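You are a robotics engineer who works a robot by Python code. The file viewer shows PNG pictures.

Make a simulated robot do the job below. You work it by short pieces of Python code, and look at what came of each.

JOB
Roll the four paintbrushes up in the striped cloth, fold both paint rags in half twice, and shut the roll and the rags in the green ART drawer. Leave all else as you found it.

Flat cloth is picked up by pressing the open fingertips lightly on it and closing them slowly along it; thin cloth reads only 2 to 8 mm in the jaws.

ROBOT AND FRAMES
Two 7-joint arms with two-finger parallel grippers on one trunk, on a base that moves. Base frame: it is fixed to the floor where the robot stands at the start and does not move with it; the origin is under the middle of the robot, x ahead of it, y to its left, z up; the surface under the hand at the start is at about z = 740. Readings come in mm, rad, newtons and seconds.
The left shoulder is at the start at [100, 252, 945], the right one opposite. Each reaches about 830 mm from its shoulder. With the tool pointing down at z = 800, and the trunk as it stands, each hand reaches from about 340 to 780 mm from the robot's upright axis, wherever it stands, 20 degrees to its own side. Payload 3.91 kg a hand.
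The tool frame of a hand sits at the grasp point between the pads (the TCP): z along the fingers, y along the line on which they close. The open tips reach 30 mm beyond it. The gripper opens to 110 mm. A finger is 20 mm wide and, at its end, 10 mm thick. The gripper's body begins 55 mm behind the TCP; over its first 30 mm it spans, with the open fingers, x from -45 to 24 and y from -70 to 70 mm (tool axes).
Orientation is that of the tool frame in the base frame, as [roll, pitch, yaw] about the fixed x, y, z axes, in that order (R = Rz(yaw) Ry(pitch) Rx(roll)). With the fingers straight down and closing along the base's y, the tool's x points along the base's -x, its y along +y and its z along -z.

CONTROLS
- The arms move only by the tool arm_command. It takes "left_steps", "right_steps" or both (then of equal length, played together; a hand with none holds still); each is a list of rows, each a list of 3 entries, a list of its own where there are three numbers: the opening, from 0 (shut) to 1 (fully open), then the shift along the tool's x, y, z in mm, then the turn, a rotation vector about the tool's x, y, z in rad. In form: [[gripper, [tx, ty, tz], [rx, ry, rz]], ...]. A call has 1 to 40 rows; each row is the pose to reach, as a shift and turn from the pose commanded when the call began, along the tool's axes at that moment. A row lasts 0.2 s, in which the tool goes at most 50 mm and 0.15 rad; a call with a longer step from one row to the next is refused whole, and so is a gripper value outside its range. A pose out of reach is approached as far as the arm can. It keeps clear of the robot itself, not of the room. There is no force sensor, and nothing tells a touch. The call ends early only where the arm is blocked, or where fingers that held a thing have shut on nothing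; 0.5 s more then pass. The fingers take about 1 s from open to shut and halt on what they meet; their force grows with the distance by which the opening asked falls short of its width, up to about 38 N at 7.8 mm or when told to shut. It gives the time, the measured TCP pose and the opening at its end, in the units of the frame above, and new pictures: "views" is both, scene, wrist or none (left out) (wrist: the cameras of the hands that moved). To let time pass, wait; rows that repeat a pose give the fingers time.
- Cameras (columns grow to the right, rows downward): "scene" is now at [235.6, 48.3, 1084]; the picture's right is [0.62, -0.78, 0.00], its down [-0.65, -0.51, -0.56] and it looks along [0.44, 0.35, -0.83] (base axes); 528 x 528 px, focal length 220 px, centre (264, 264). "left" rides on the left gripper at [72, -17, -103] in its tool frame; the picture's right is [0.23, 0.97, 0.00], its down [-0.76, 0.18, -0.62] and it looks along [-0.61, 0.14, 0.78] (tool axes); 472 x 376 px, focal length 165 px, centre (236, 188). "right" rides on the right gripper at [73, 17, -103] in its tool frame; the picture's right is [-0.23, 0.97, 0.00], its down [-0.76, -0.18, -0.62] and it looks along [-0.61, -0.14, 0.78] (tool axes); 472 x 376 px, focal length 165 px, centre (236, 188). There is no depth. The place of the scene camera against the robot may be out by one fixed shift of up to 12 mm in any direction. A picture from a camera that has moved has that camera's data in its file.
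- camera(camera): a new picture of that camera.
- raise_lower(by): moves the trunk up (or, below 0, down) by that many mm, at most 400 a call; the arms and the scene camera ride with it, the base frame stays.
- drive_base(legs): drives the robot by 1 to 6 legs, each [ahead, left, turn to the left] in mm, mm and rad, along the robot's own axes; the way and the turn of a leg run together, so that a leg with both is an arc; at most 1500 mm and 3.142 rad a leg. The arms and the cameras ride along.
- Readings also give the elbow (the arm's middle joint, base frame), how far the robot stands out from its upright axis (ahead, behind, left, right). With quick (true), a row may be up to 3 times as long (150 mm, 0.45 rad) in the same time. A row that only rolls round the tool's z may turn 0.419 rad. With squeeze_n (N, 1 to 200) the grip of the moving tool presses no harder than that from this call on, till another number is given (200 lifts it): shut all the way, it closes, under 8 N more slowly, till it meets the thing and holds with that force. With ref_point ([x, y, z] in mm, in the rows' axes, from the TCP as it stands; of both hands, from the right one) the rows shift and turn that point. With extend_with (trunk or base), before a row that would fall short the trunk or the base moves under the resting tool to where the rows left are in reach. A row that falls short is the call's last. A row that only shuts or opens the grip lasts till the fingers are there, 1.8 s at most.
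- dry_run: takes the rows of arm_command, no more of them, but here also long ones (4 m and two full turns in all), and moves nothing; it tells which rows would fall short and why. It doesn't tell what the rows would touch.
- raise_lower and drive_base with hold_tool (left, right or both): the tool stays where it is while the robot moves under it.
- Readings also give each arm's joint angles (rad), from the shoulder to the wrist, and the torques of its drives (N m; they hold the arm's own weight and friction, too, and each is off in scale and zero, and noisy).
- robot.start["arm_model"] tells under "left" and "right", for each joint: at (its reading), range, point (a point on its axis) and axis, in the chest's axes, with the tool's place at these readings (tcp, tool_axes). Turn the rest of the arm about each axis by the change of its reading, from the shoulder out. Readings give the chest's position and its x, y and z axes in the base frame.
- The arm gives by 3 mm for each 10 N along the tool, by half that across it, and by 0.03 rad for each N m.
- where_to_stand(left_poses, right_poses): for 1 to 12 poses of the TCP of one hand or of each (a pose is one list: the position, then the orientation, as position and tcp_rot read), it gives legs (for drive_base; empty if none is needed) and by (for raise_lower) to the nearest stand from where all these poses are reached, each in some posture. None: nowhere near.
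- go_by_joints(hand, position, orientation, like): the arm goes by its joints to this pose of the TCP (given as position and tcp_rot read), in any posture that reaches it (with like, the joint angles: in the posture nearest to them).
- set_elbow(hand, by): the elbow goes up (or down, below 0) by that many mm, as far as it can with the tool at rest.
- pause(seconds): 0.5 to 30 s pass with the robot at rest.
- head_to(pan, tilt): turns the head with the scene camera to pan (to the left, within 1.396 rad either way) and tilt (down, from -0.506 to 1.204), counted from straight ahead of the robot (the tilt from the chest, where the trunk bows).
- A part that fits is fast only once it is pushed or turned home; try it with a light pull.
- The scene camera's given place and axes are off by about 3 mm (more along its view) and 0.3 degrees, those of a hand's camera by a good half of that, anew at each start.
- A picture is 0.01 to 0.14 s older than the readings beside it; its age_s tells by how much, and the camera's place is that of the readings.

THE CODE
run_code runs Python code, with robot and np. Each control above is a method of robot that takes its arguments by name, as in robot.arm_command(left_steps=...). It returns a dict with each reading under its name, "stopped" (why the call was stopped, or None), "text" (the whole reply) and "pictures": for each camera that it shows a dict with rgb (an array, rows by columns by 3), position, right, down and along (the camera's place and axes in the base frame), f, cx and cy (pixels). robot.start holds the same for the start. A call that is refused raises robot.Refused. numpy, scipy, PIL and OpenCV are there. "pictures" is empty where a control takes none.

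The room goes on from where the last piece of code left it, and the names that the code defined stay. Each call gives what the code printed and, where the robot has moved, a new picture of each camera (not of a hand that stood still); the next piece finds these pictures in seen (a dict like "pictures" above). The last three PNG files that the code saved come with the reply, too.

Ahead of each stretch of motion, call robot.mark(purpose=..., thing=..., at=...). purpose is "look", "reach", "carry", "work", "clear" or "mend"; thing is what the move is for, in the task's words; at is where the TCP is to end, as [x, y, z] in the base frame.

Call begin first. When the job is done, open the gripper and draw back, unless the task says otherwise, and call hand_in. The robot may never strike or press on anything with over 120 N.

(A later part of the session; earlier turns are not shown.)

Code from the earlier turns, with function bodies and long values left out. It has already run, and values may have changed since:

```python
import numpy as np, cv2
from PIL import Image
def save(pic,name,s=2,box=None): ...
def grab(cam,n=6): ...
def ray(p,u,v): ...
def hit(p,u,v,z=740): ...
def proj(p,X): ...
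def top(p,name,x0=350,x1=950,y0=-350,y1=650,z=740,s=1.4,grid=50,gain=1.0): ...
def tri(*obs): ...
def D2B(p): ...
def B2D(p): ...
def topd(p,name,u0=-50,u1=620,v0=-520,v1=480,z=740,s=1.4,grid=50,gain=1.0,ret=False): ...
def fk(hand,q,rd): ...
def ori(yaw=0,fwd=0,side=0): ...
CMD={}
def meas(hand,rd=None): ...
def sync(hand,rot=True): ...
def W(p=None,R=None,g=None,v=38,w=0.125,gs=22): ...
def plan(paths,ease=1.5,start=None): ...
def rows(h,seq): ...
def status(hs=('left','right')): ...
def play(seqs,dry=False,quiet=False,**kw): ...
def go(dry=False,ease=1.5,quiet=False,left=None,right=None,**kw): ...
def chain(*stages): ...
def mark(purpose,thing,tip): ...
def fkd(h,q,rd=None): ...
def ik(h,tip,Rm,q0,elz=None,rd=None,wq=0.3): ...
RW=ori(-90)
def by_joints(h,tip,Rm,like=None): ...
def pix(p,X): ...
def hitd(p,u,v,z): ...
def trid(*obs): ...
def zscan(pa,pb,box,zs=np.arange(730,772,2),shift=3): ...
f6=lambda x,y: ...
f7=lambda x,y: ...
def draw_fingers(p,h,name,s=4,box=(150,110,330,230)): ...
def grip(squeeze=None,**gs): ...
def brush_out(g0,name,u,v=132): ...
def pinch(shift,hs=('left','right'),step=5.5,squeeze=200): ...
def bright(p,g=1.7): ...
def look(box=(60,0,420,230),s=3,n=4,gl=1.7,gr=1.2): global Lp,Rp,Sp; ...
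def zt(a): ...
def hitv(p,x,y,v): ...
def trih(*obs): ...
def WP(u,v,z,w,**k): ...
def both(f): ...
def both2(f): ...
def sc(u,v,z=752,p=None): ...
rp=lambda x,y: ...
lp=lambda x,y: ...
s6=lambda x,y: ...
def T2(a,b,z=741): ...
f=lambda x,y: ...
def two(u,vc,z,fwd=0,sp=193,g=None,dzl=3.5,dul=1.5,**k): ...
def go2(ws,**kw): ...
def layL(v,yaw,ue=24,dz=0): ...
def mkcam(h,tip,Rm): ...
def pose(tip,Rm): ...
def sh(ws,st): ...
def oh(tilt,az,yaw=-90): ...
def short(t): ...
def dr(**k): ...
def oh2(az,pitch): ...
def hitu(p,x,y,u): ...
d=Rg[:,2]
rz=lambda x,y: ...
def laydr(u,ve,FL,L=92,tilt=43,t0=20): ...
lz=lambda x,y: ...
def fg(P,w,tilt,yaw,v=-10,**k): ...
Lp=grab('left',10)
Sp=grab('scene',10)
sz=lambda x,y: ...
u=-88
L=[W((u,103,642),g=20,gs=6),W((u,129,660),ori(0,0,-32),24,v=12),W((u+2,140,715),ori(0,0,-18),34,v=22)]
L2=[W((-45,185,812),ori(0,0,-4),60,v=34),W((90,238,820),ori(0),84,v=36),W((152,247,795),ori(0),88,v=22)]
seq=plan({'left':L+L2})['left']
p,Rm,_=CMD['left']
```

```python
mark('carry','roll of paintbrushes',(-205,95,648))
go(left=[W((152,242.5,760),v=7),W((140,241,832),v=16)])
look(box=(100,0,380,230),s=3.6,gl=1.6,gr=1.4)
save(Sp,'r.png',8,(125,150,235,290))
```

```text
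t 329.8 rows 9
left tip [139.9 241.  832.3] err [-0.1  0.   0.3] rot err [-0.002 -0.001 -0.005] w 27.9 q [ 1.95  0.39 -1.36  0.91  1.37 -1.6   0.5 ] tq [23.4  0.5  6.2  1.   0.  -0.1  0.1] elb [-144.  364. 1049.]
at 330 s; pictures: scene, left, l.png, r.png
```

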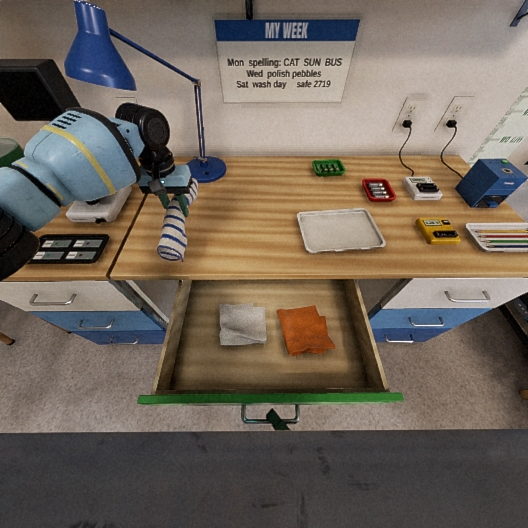

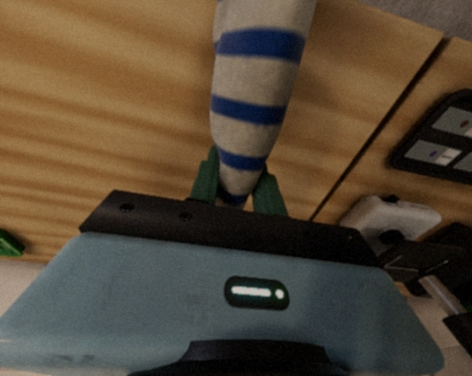

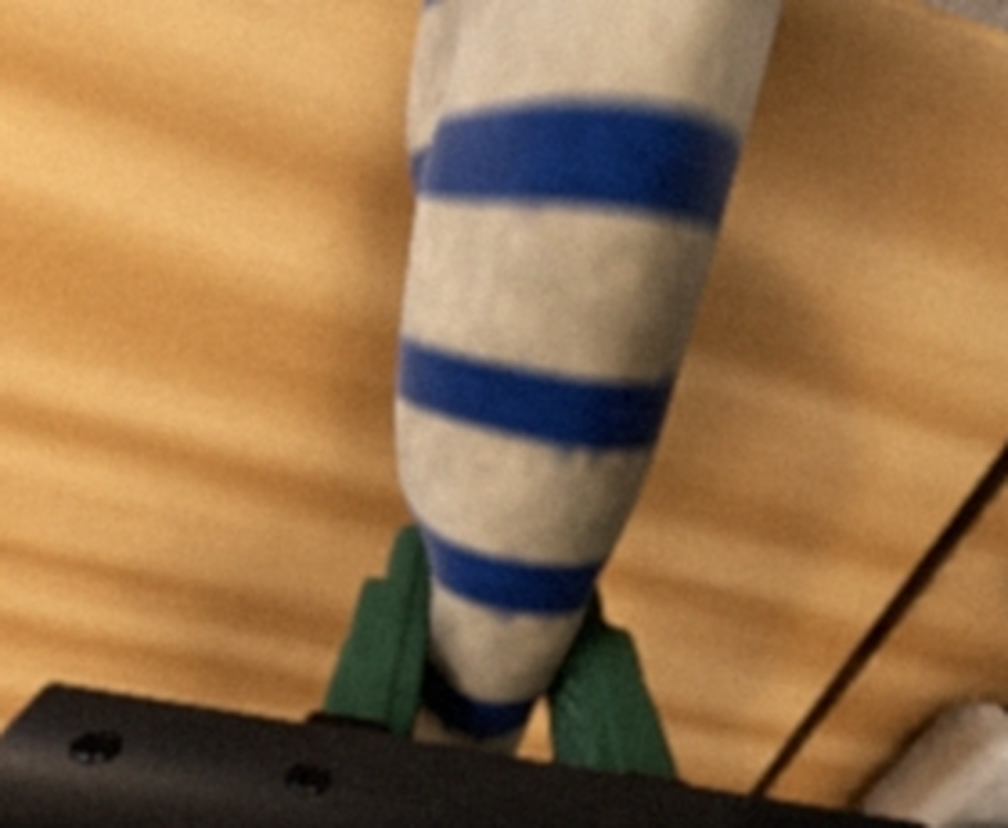

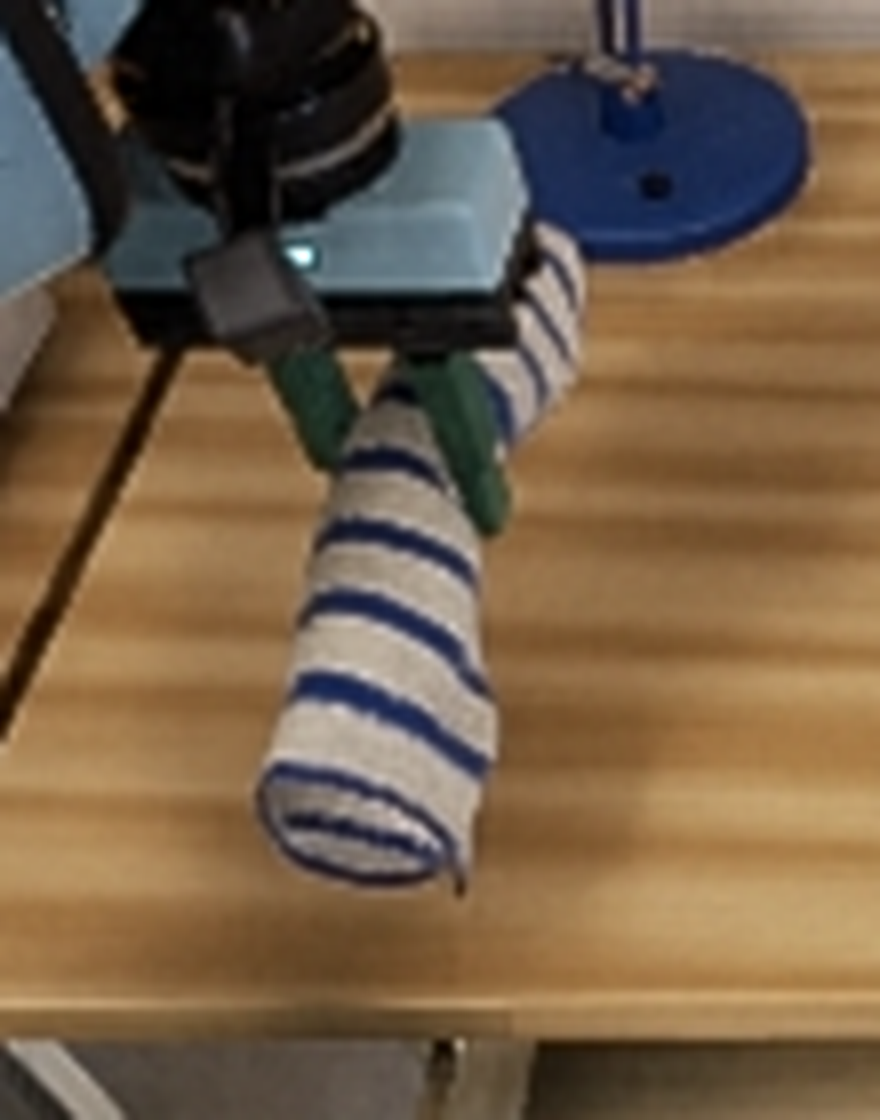

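```python
L=[W((-10,185,834),ori(-32),v=26,w=0.1),W((-122,105,812),ori(-78),v=24,w=0.1),W((-150,88,765),RW,v=16,w=0.1),W((-152,88,726),RW,v=12)]
lay=[W((-160,88,700),v=9),W((-184,88,678),v=9),W((-204,88,659),v=9),W((-208,88,648),v=7)]
print(dr(left=L+lay))
go(left=L)
look(box=(60,0,420,260),s=3,gl=1.8,gr=1.4)
save(bright(Sp,1.3),'r.png',6,(140,270,340,420))
```

```text
(34, 'every row is in reach')
t 335.1 rows 23
left tip [-152.4   87.7  725. ] err [-0.4 -0.3 -1. ] rot err [ 0.004 -0.004  0.004] w 27.8 q [ 1.72  0.49 -1.63  2.06  1.15 -1.52  0.02] tq [15.5 -0.7  7.2  2.2 -0.1 -0.1  0.1] elb [-175.  393.  973.]
at 335 s; pictures: scene, left, l.png, r.png
```

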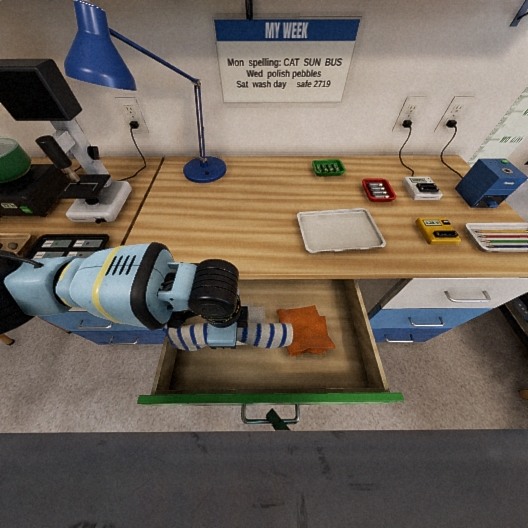

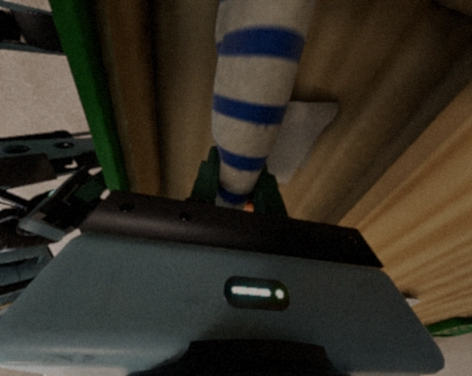

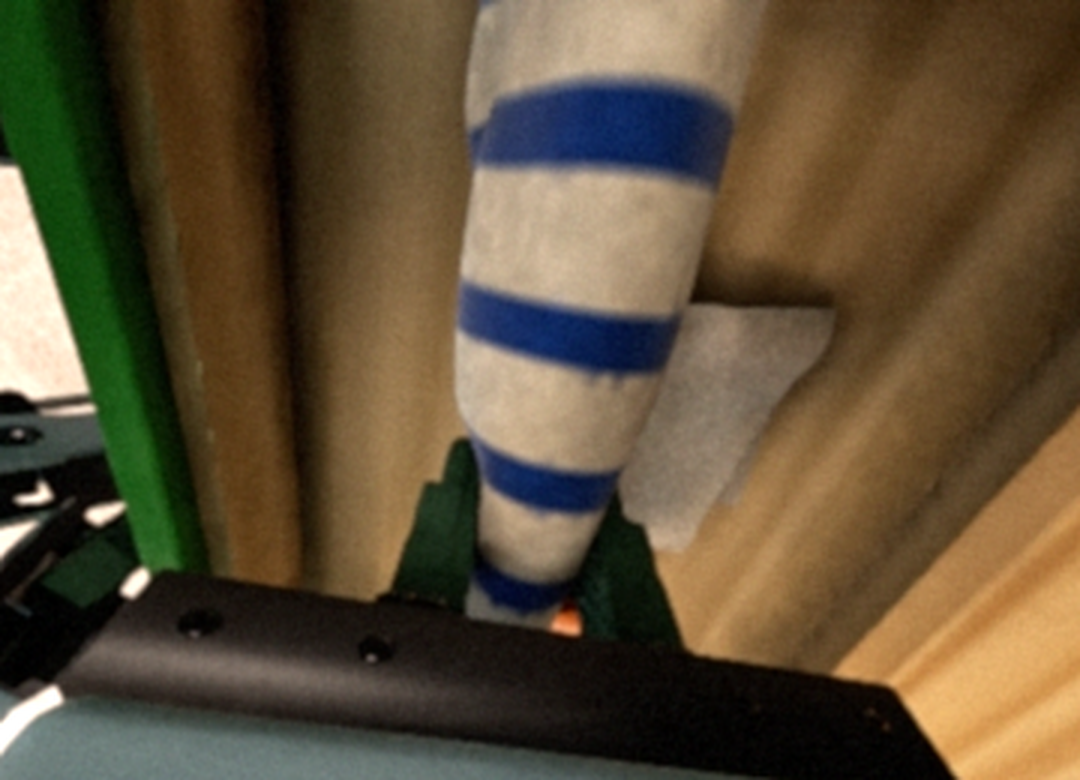

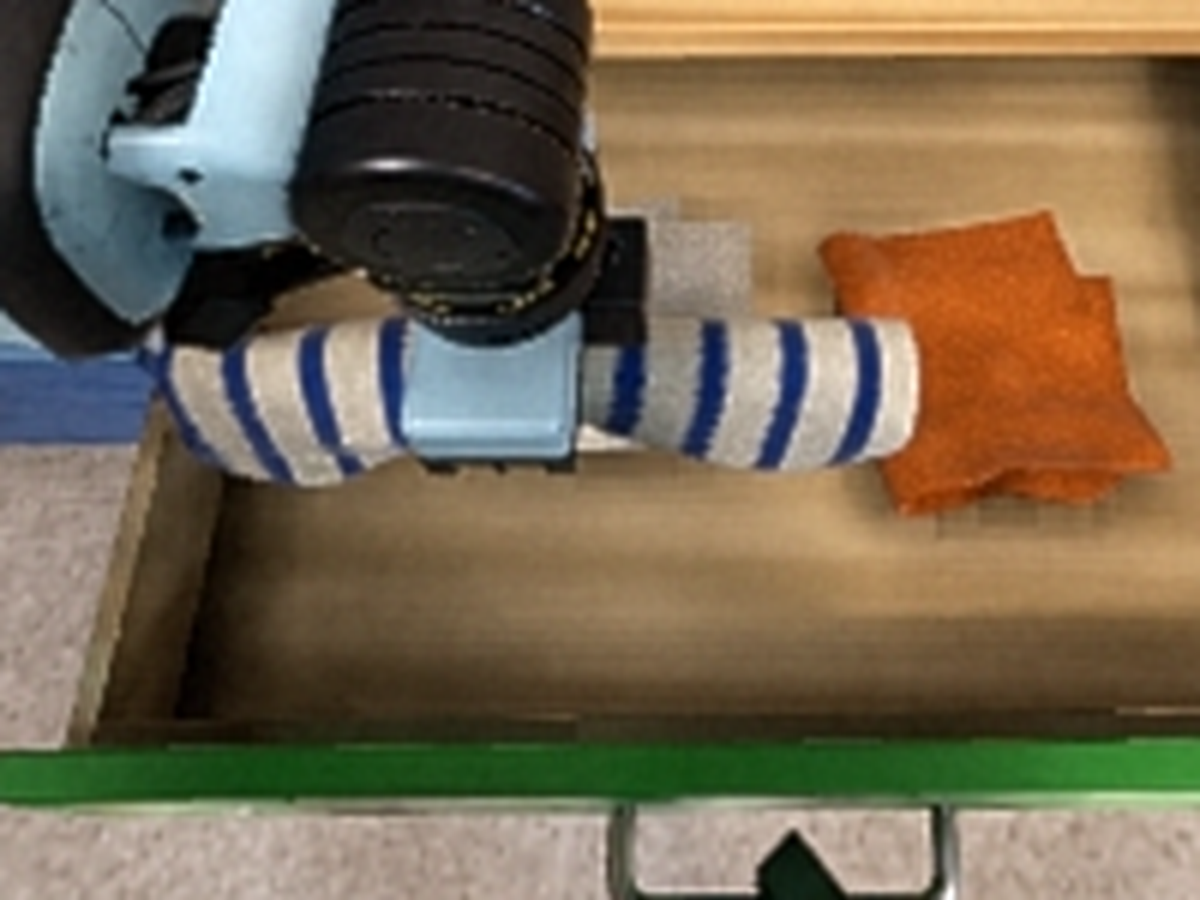

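```python
mark('carry','roll of paintbrushes',(-209,88,632))
lay=[W((-160,88,700),v=10),W((-180,88,677),v=9),W((-201,88,656),v=9),W((-209,88,640),v=7),W((-209,88,632),v=5)]
go(left=lay)
look(box=(60,0,420,260),s=3,gl=1.8,gr=1.4)
save(bright(Sp,1.3),'r.png',6,(140,290,340,420))
```

```text
t 338.8 rows 16
left tip [-209.2   87.8  631.9] err [-0.2 -0.2 -0.1] rot err [ 0.004 -0.002  0.004] w 27.8 q [ 1.53  0.47 -1.78  2.03  0.9  -1.41  0.11] tq [13.1 -0.9  6.1  3.5 -0.  -0.1  0. ] elb [-202.  388.  919.]
at 339 s; pictures: scene, left, l.png, r.png
```

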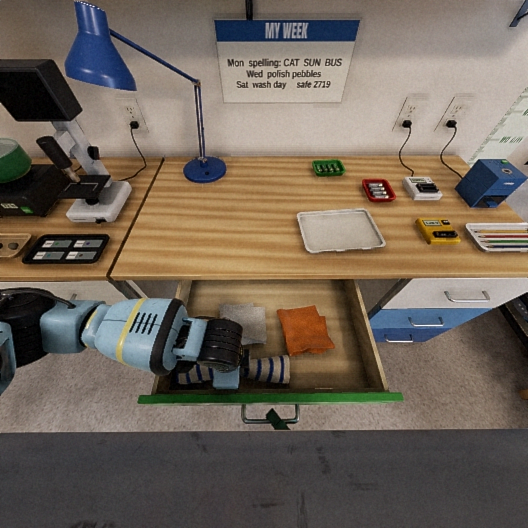

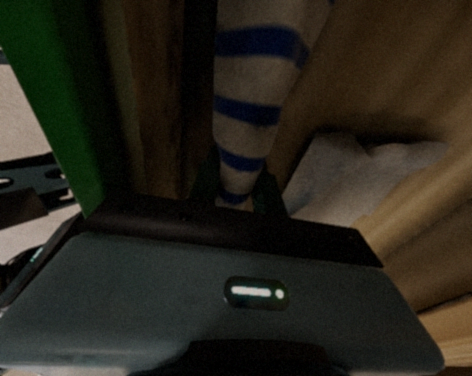

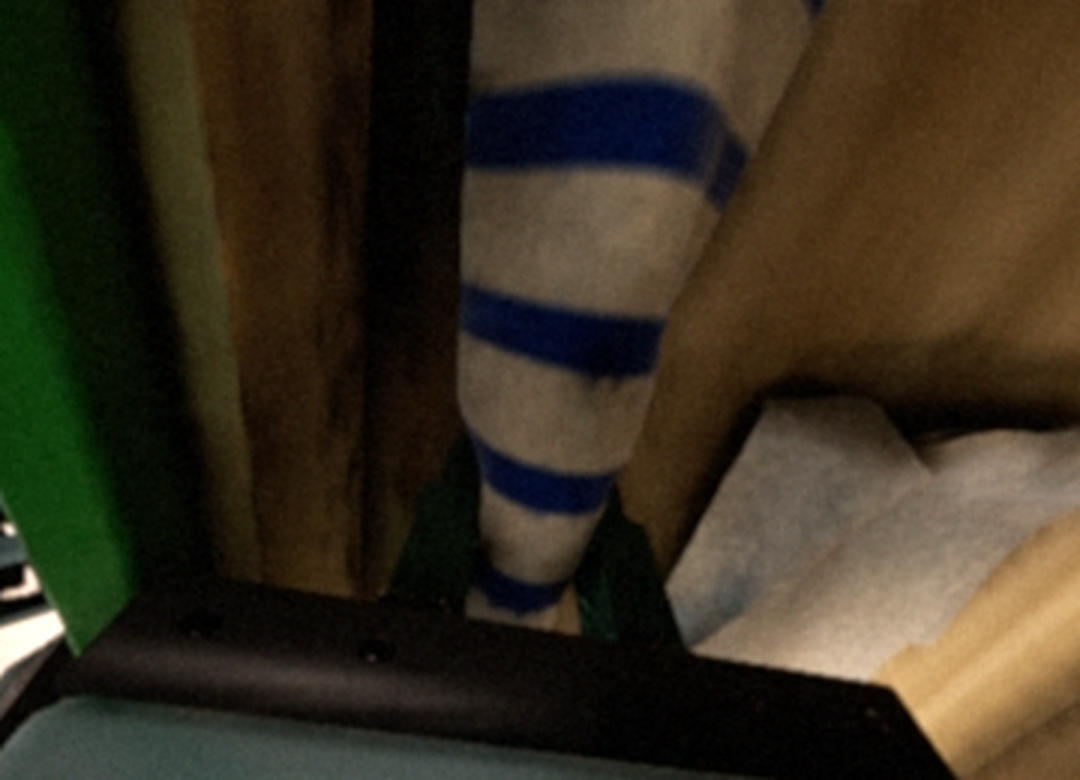

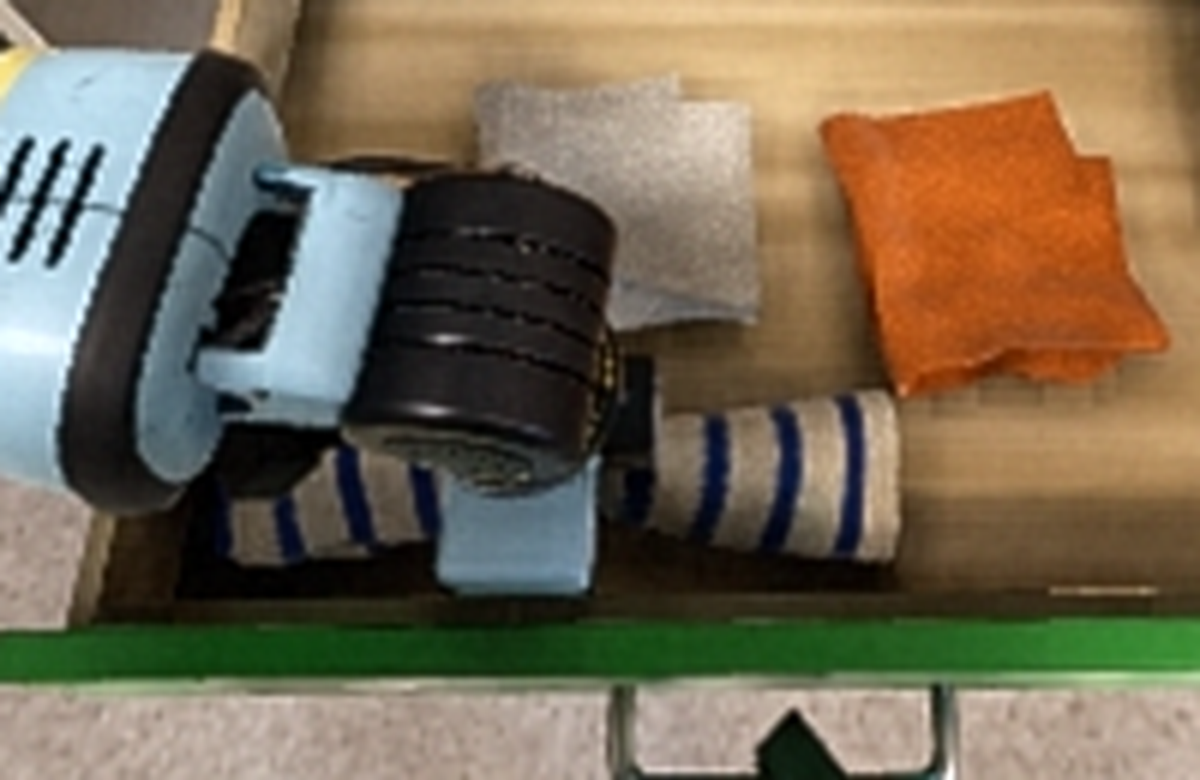

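```python
mark('clear','roll of paintbrushes',(-150,150,800))
go(left=[W((-207,88,630.5),g=50,gs=6),W((-204,88,690),g=54,v=18),W((-180,110,765),g=70,v=28),W((-150,150,800),g=90,v=28)])
look(box=(0,0,472,300),s=2.4,gl=1.8,gr=1.4,n=8)
topd(bright(Sp,1.5),'r.png',-280,20,-260,260,z=636,s=2.2,grid=50)
```

```text
t 348.4 rows 19
left tip [-149.7  150.1  800.1] err [0.3 0.1 0.1] rot err [-0.004  0.002 -0.004] w 90.3 q [ 1.84  0.7  -1.53  2.22  1.34 -1.59 -0.06] tq [14.7 -0.   6.9  0.8 -0.1 -0.3  0.1] elb [-195.  457. 1021.]
at 348 s; pictures: scene, left, l.png, r.png
```

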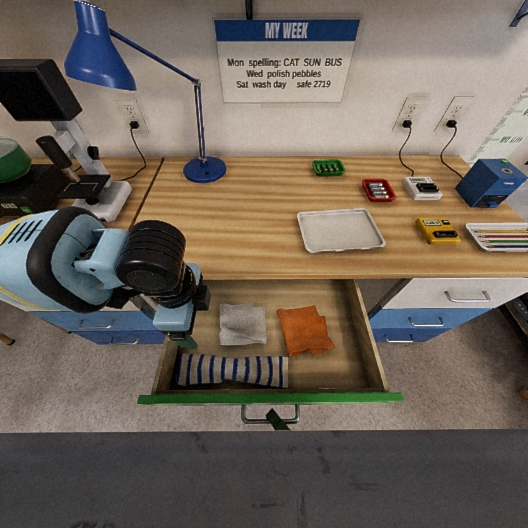

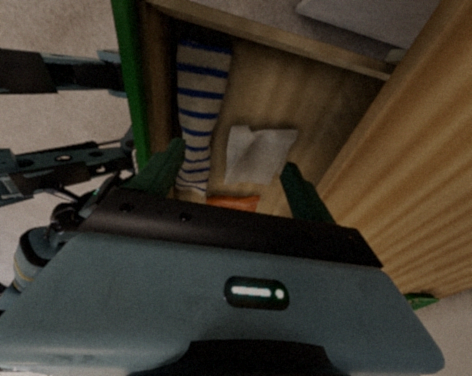

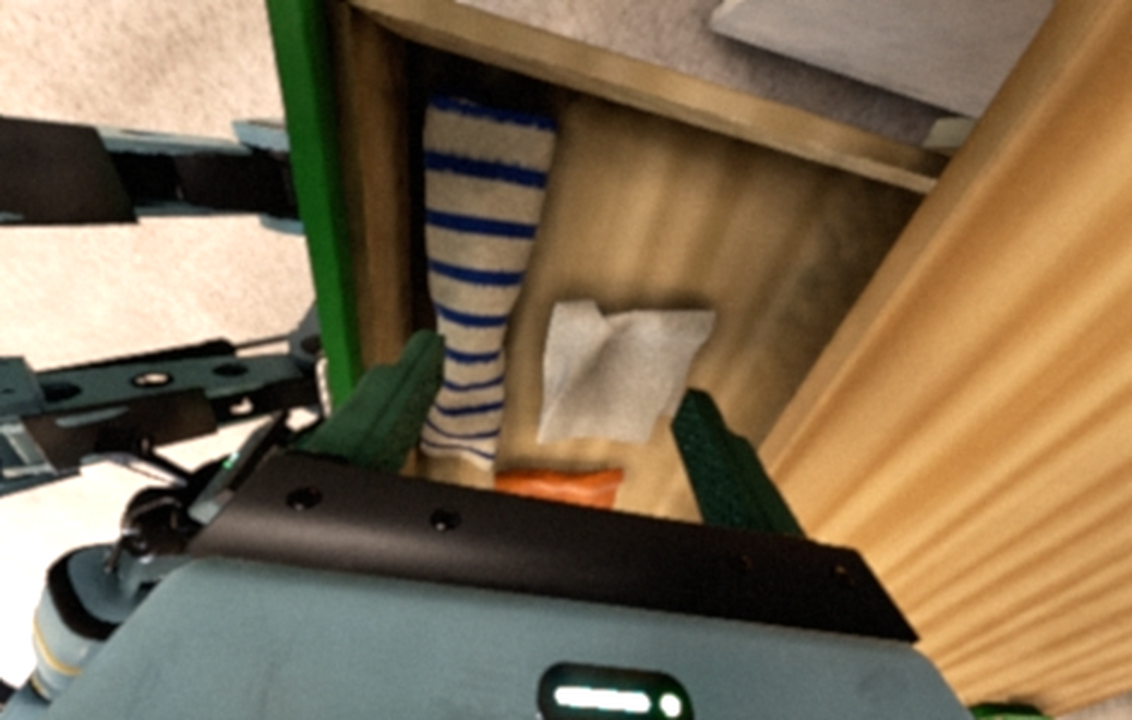

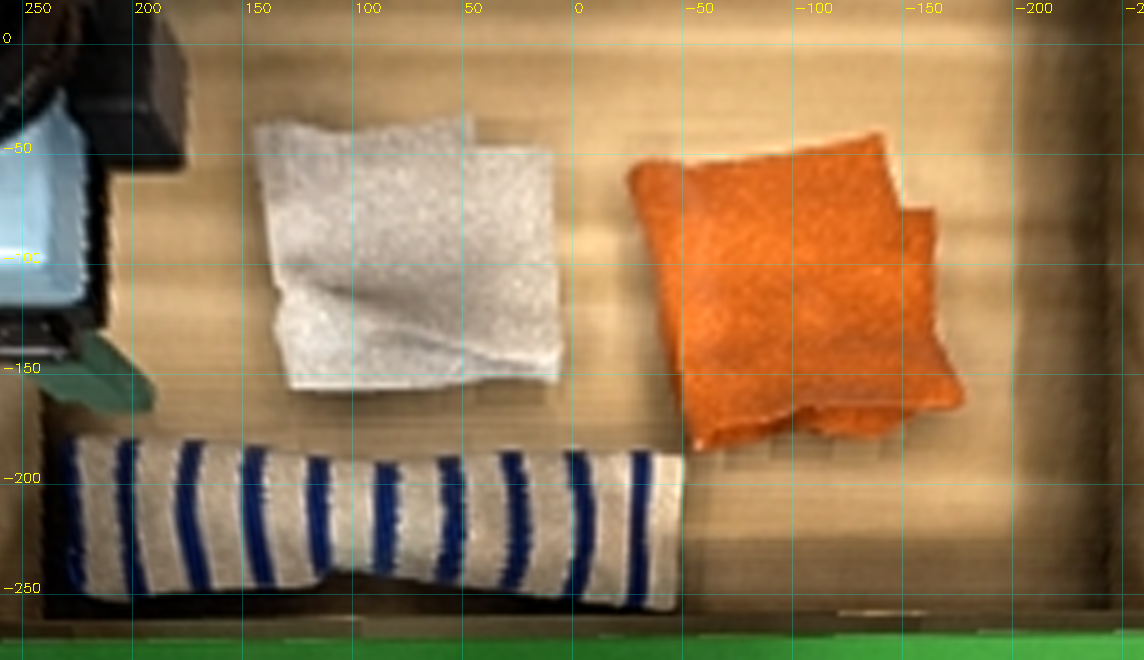

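```python
g0=np.array([-15.2,3.4,650.8])
mark('work','green ART drawer',g0)
R=[W(g0+[-40,-1,0.5],v=20),W(g0+[10,0,0],v=8)]
print(dr(right=R))
go(right=R,squeeze_n=200)
look(box=(0,0,472,300),s=2.4,gl=1.6,gr=1.5)
save(Sp,'s.png',4,(130,200,400,400))
```

```text
(21, 'every row is in reach')
t 352.7 rows 21
right tip [-15.8   3.9 651.2] err [-10.6   0.5   0.4] rot err [0.001 0.003 0.007] w 9.9 q [ 0.73  0.4  -0.95  1.48 -2.28 -0.19 -1.9 ] tq [11.6  2.   6.9  1.9  0.5 -0.7  0. ] elb [-378. -348.  786.]
at 353 s; pictures: scene, right, r.png, l.png, s.png
```

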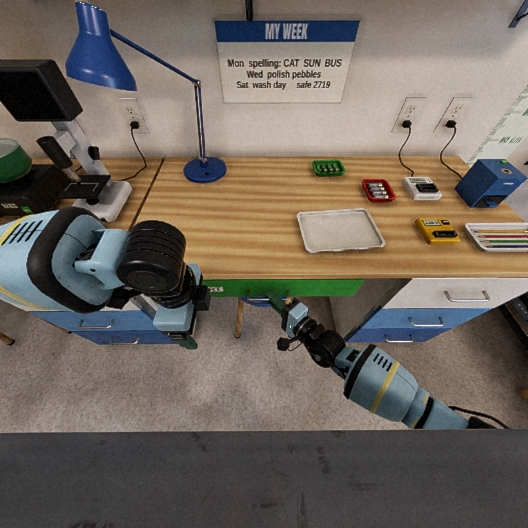

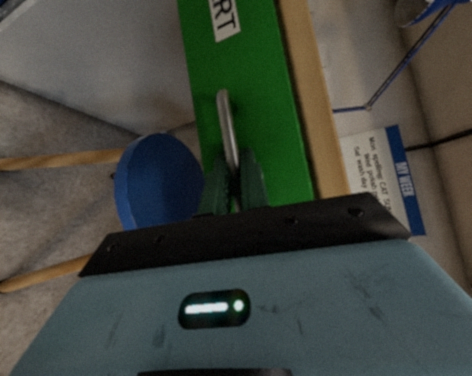

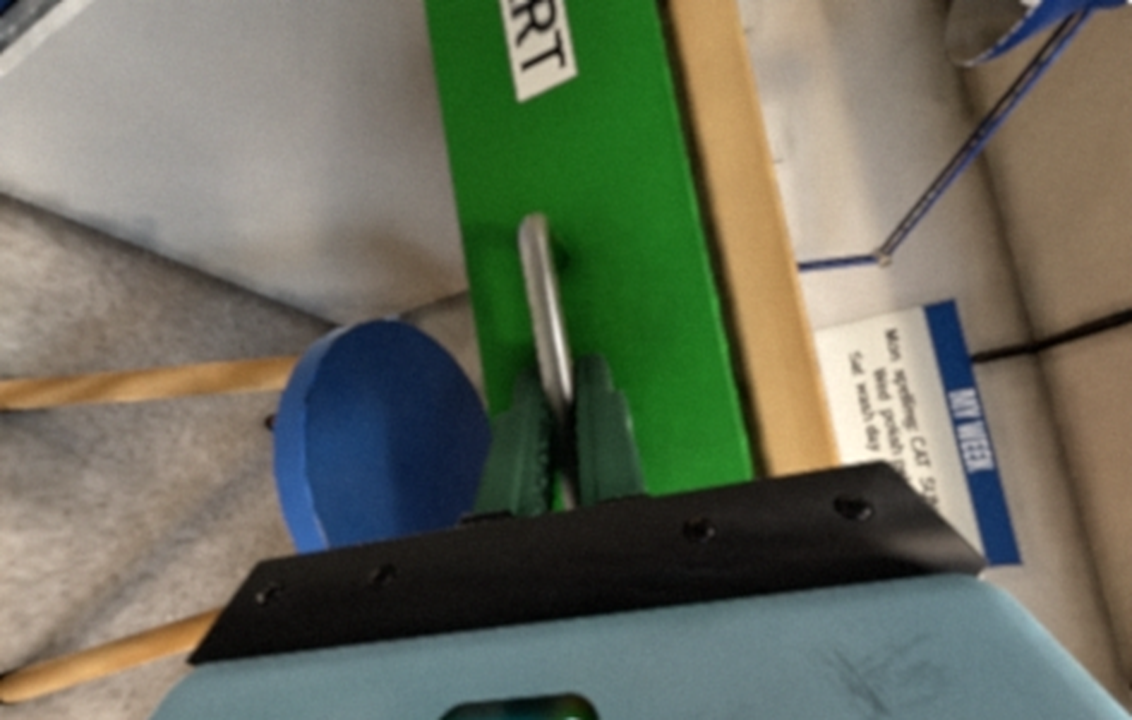

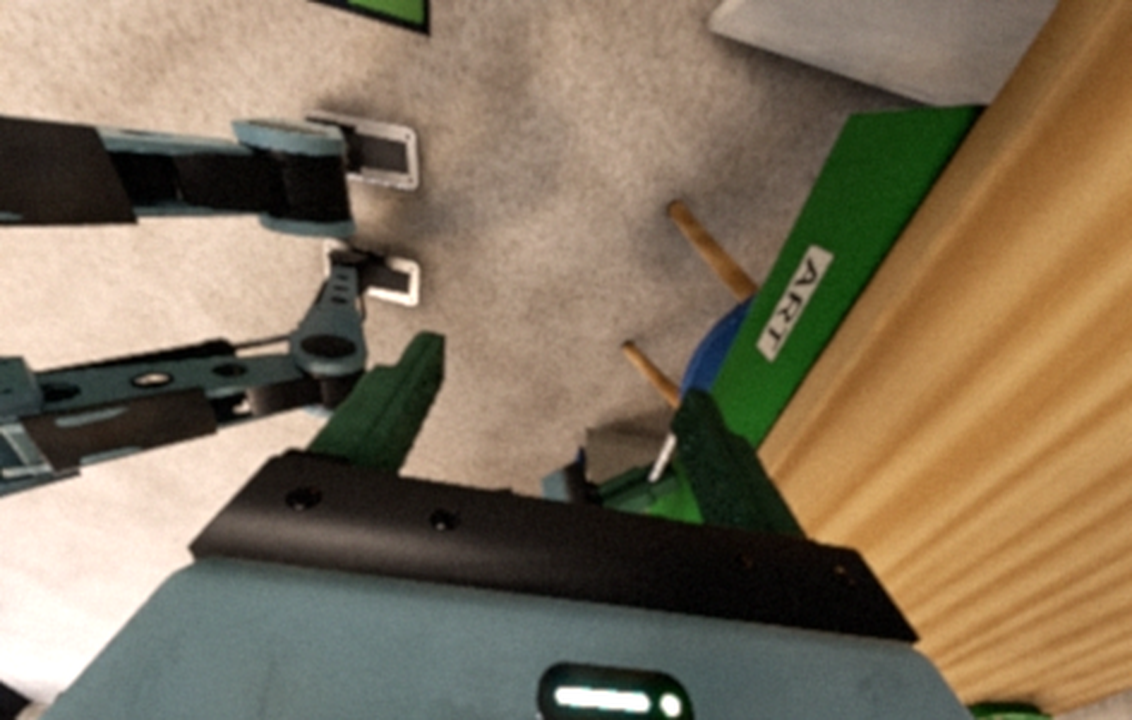

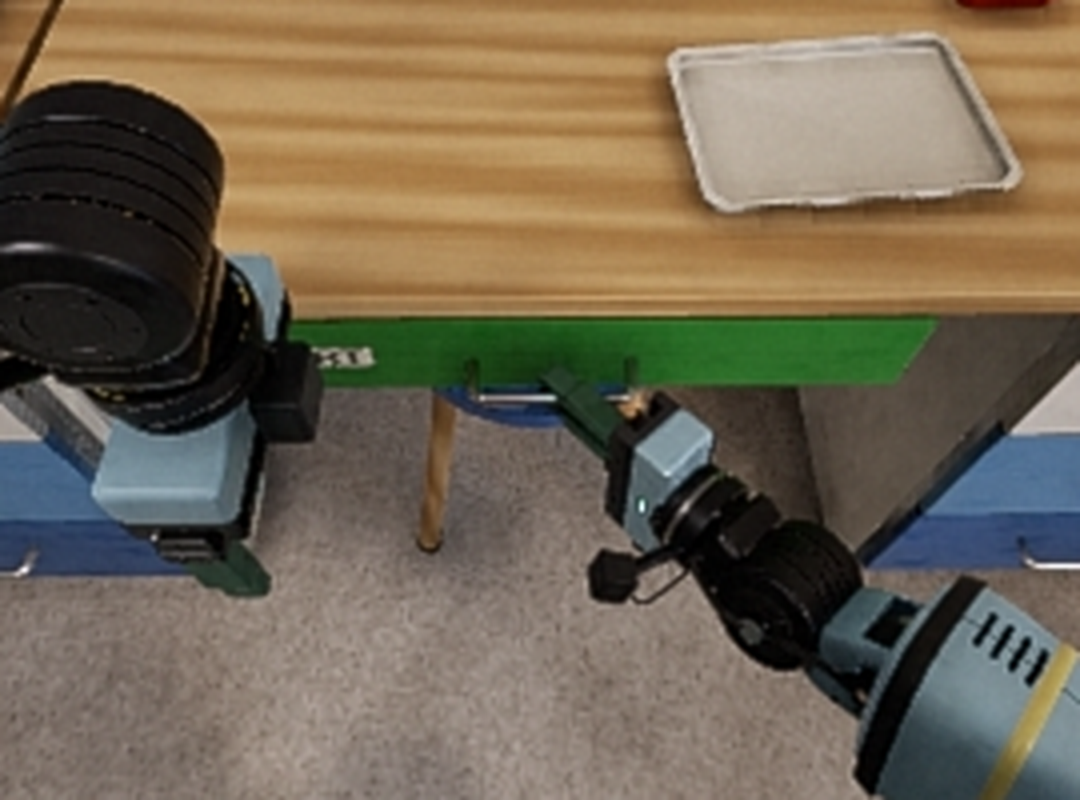

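```python
mark('clear','green ART drawer',g0-110*d)
go(right=[W(g0+[0.5,0.3,0.3],v=8),W(g0+[0,0.3,0.3],g=44,gs=14),W(g0-50*d,g=60,v=20),W(g0-115*d+[0,0,10],g=100,v=28)])
look(box=(0,0,472,300),s=2,gl=1.6,gr=1.5,n=6)
save(Sp,'s.png',2.4,(40,100,528,420))
a=topd(Sp,'',-60,620,-620,520,z=741,s=0.95,ret=True); b=topd(robot.start['pictures']['scene'],'',-60,620,-620,520,z=741,s=0.95,ret=True)
Image.fromarray(np.vstack([a,b])).save('l.png')
sz=lambda x,y:(Sp,x,y)
print(hitu(Sp,268.7,299.9,-30))
```

```text
t 356.1 rows 11
right tip [-100.5  -73.1  672.2] err [-0.7  0.4 -0.5] rot err [ 0.004  0.003 -0.003] w 99.9 q [ 0.45  0.66 -0.83  1.81 -2.26 -0.23 -1.95] tq [ 3.8  3.5  1.2  7.9 -0.  -0.8  0.1] elb [-460. -426.  814.]
[-30.   -1.8 649.6]
at 356 s; pictures: scene, right, r.png, s.png, l.png
```

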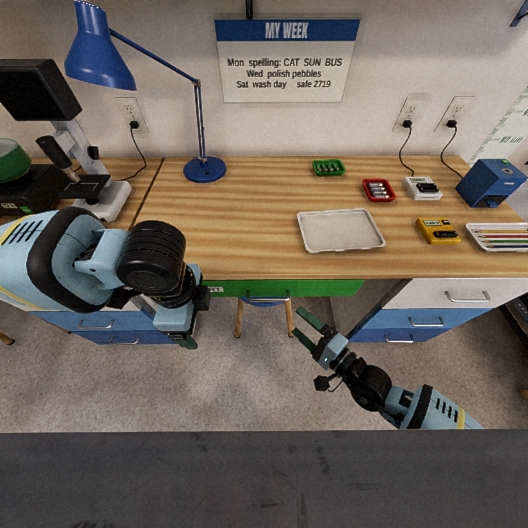

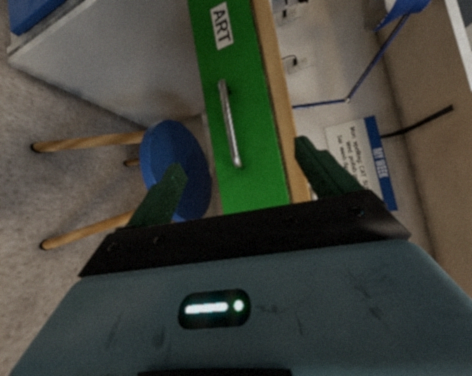

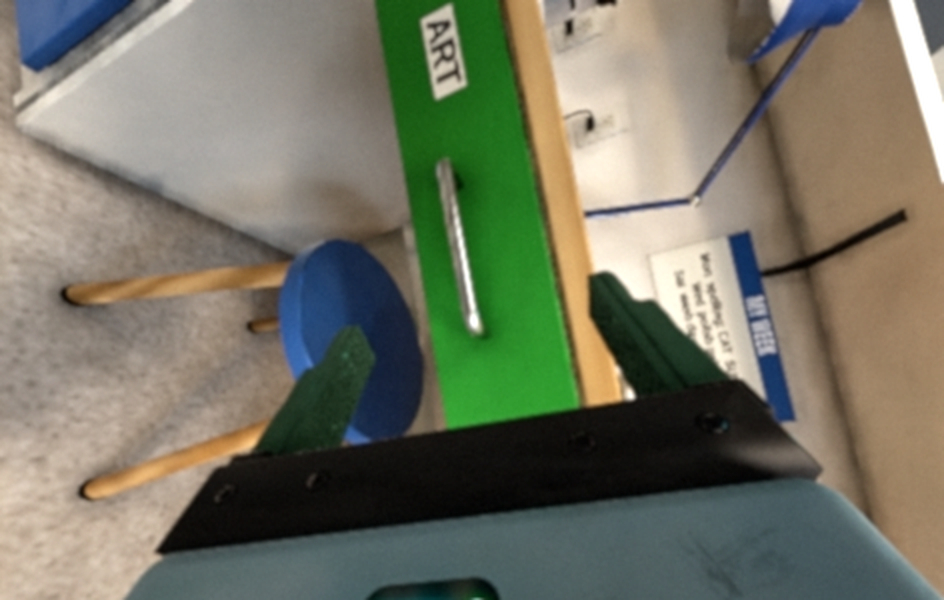

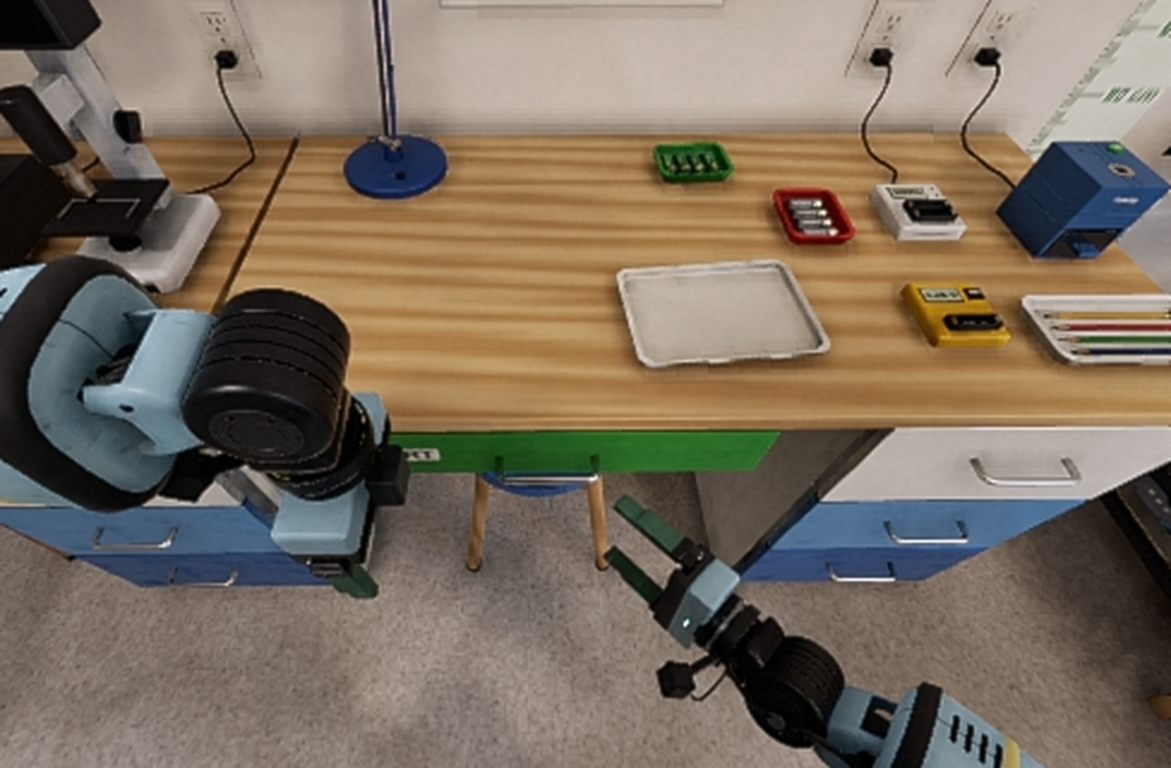

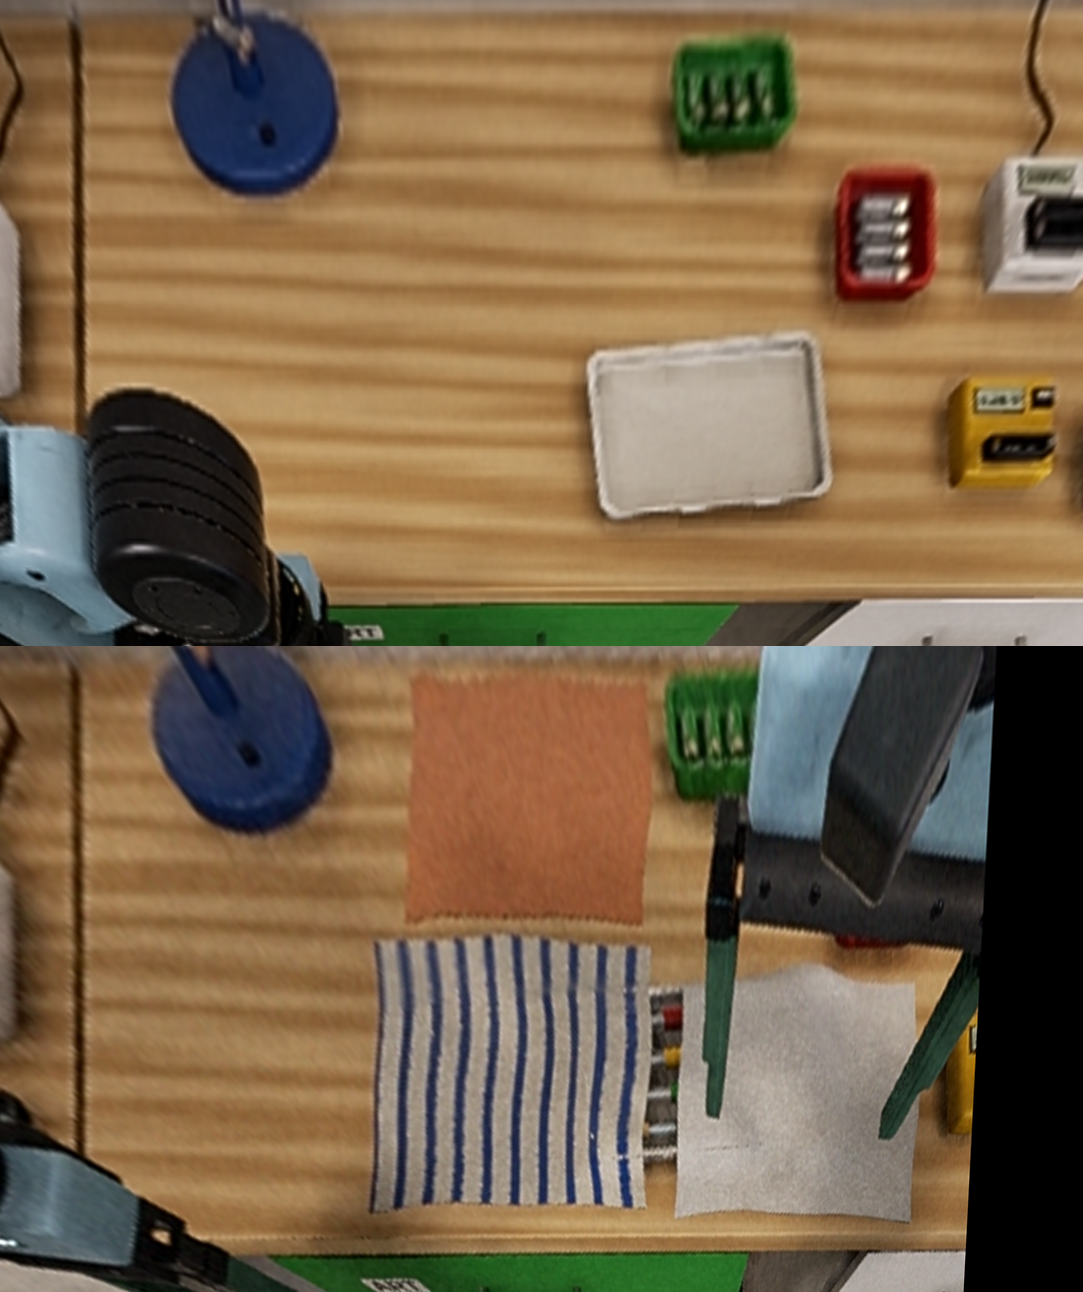

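Request:
hand_in()

```text
Handed in.
```

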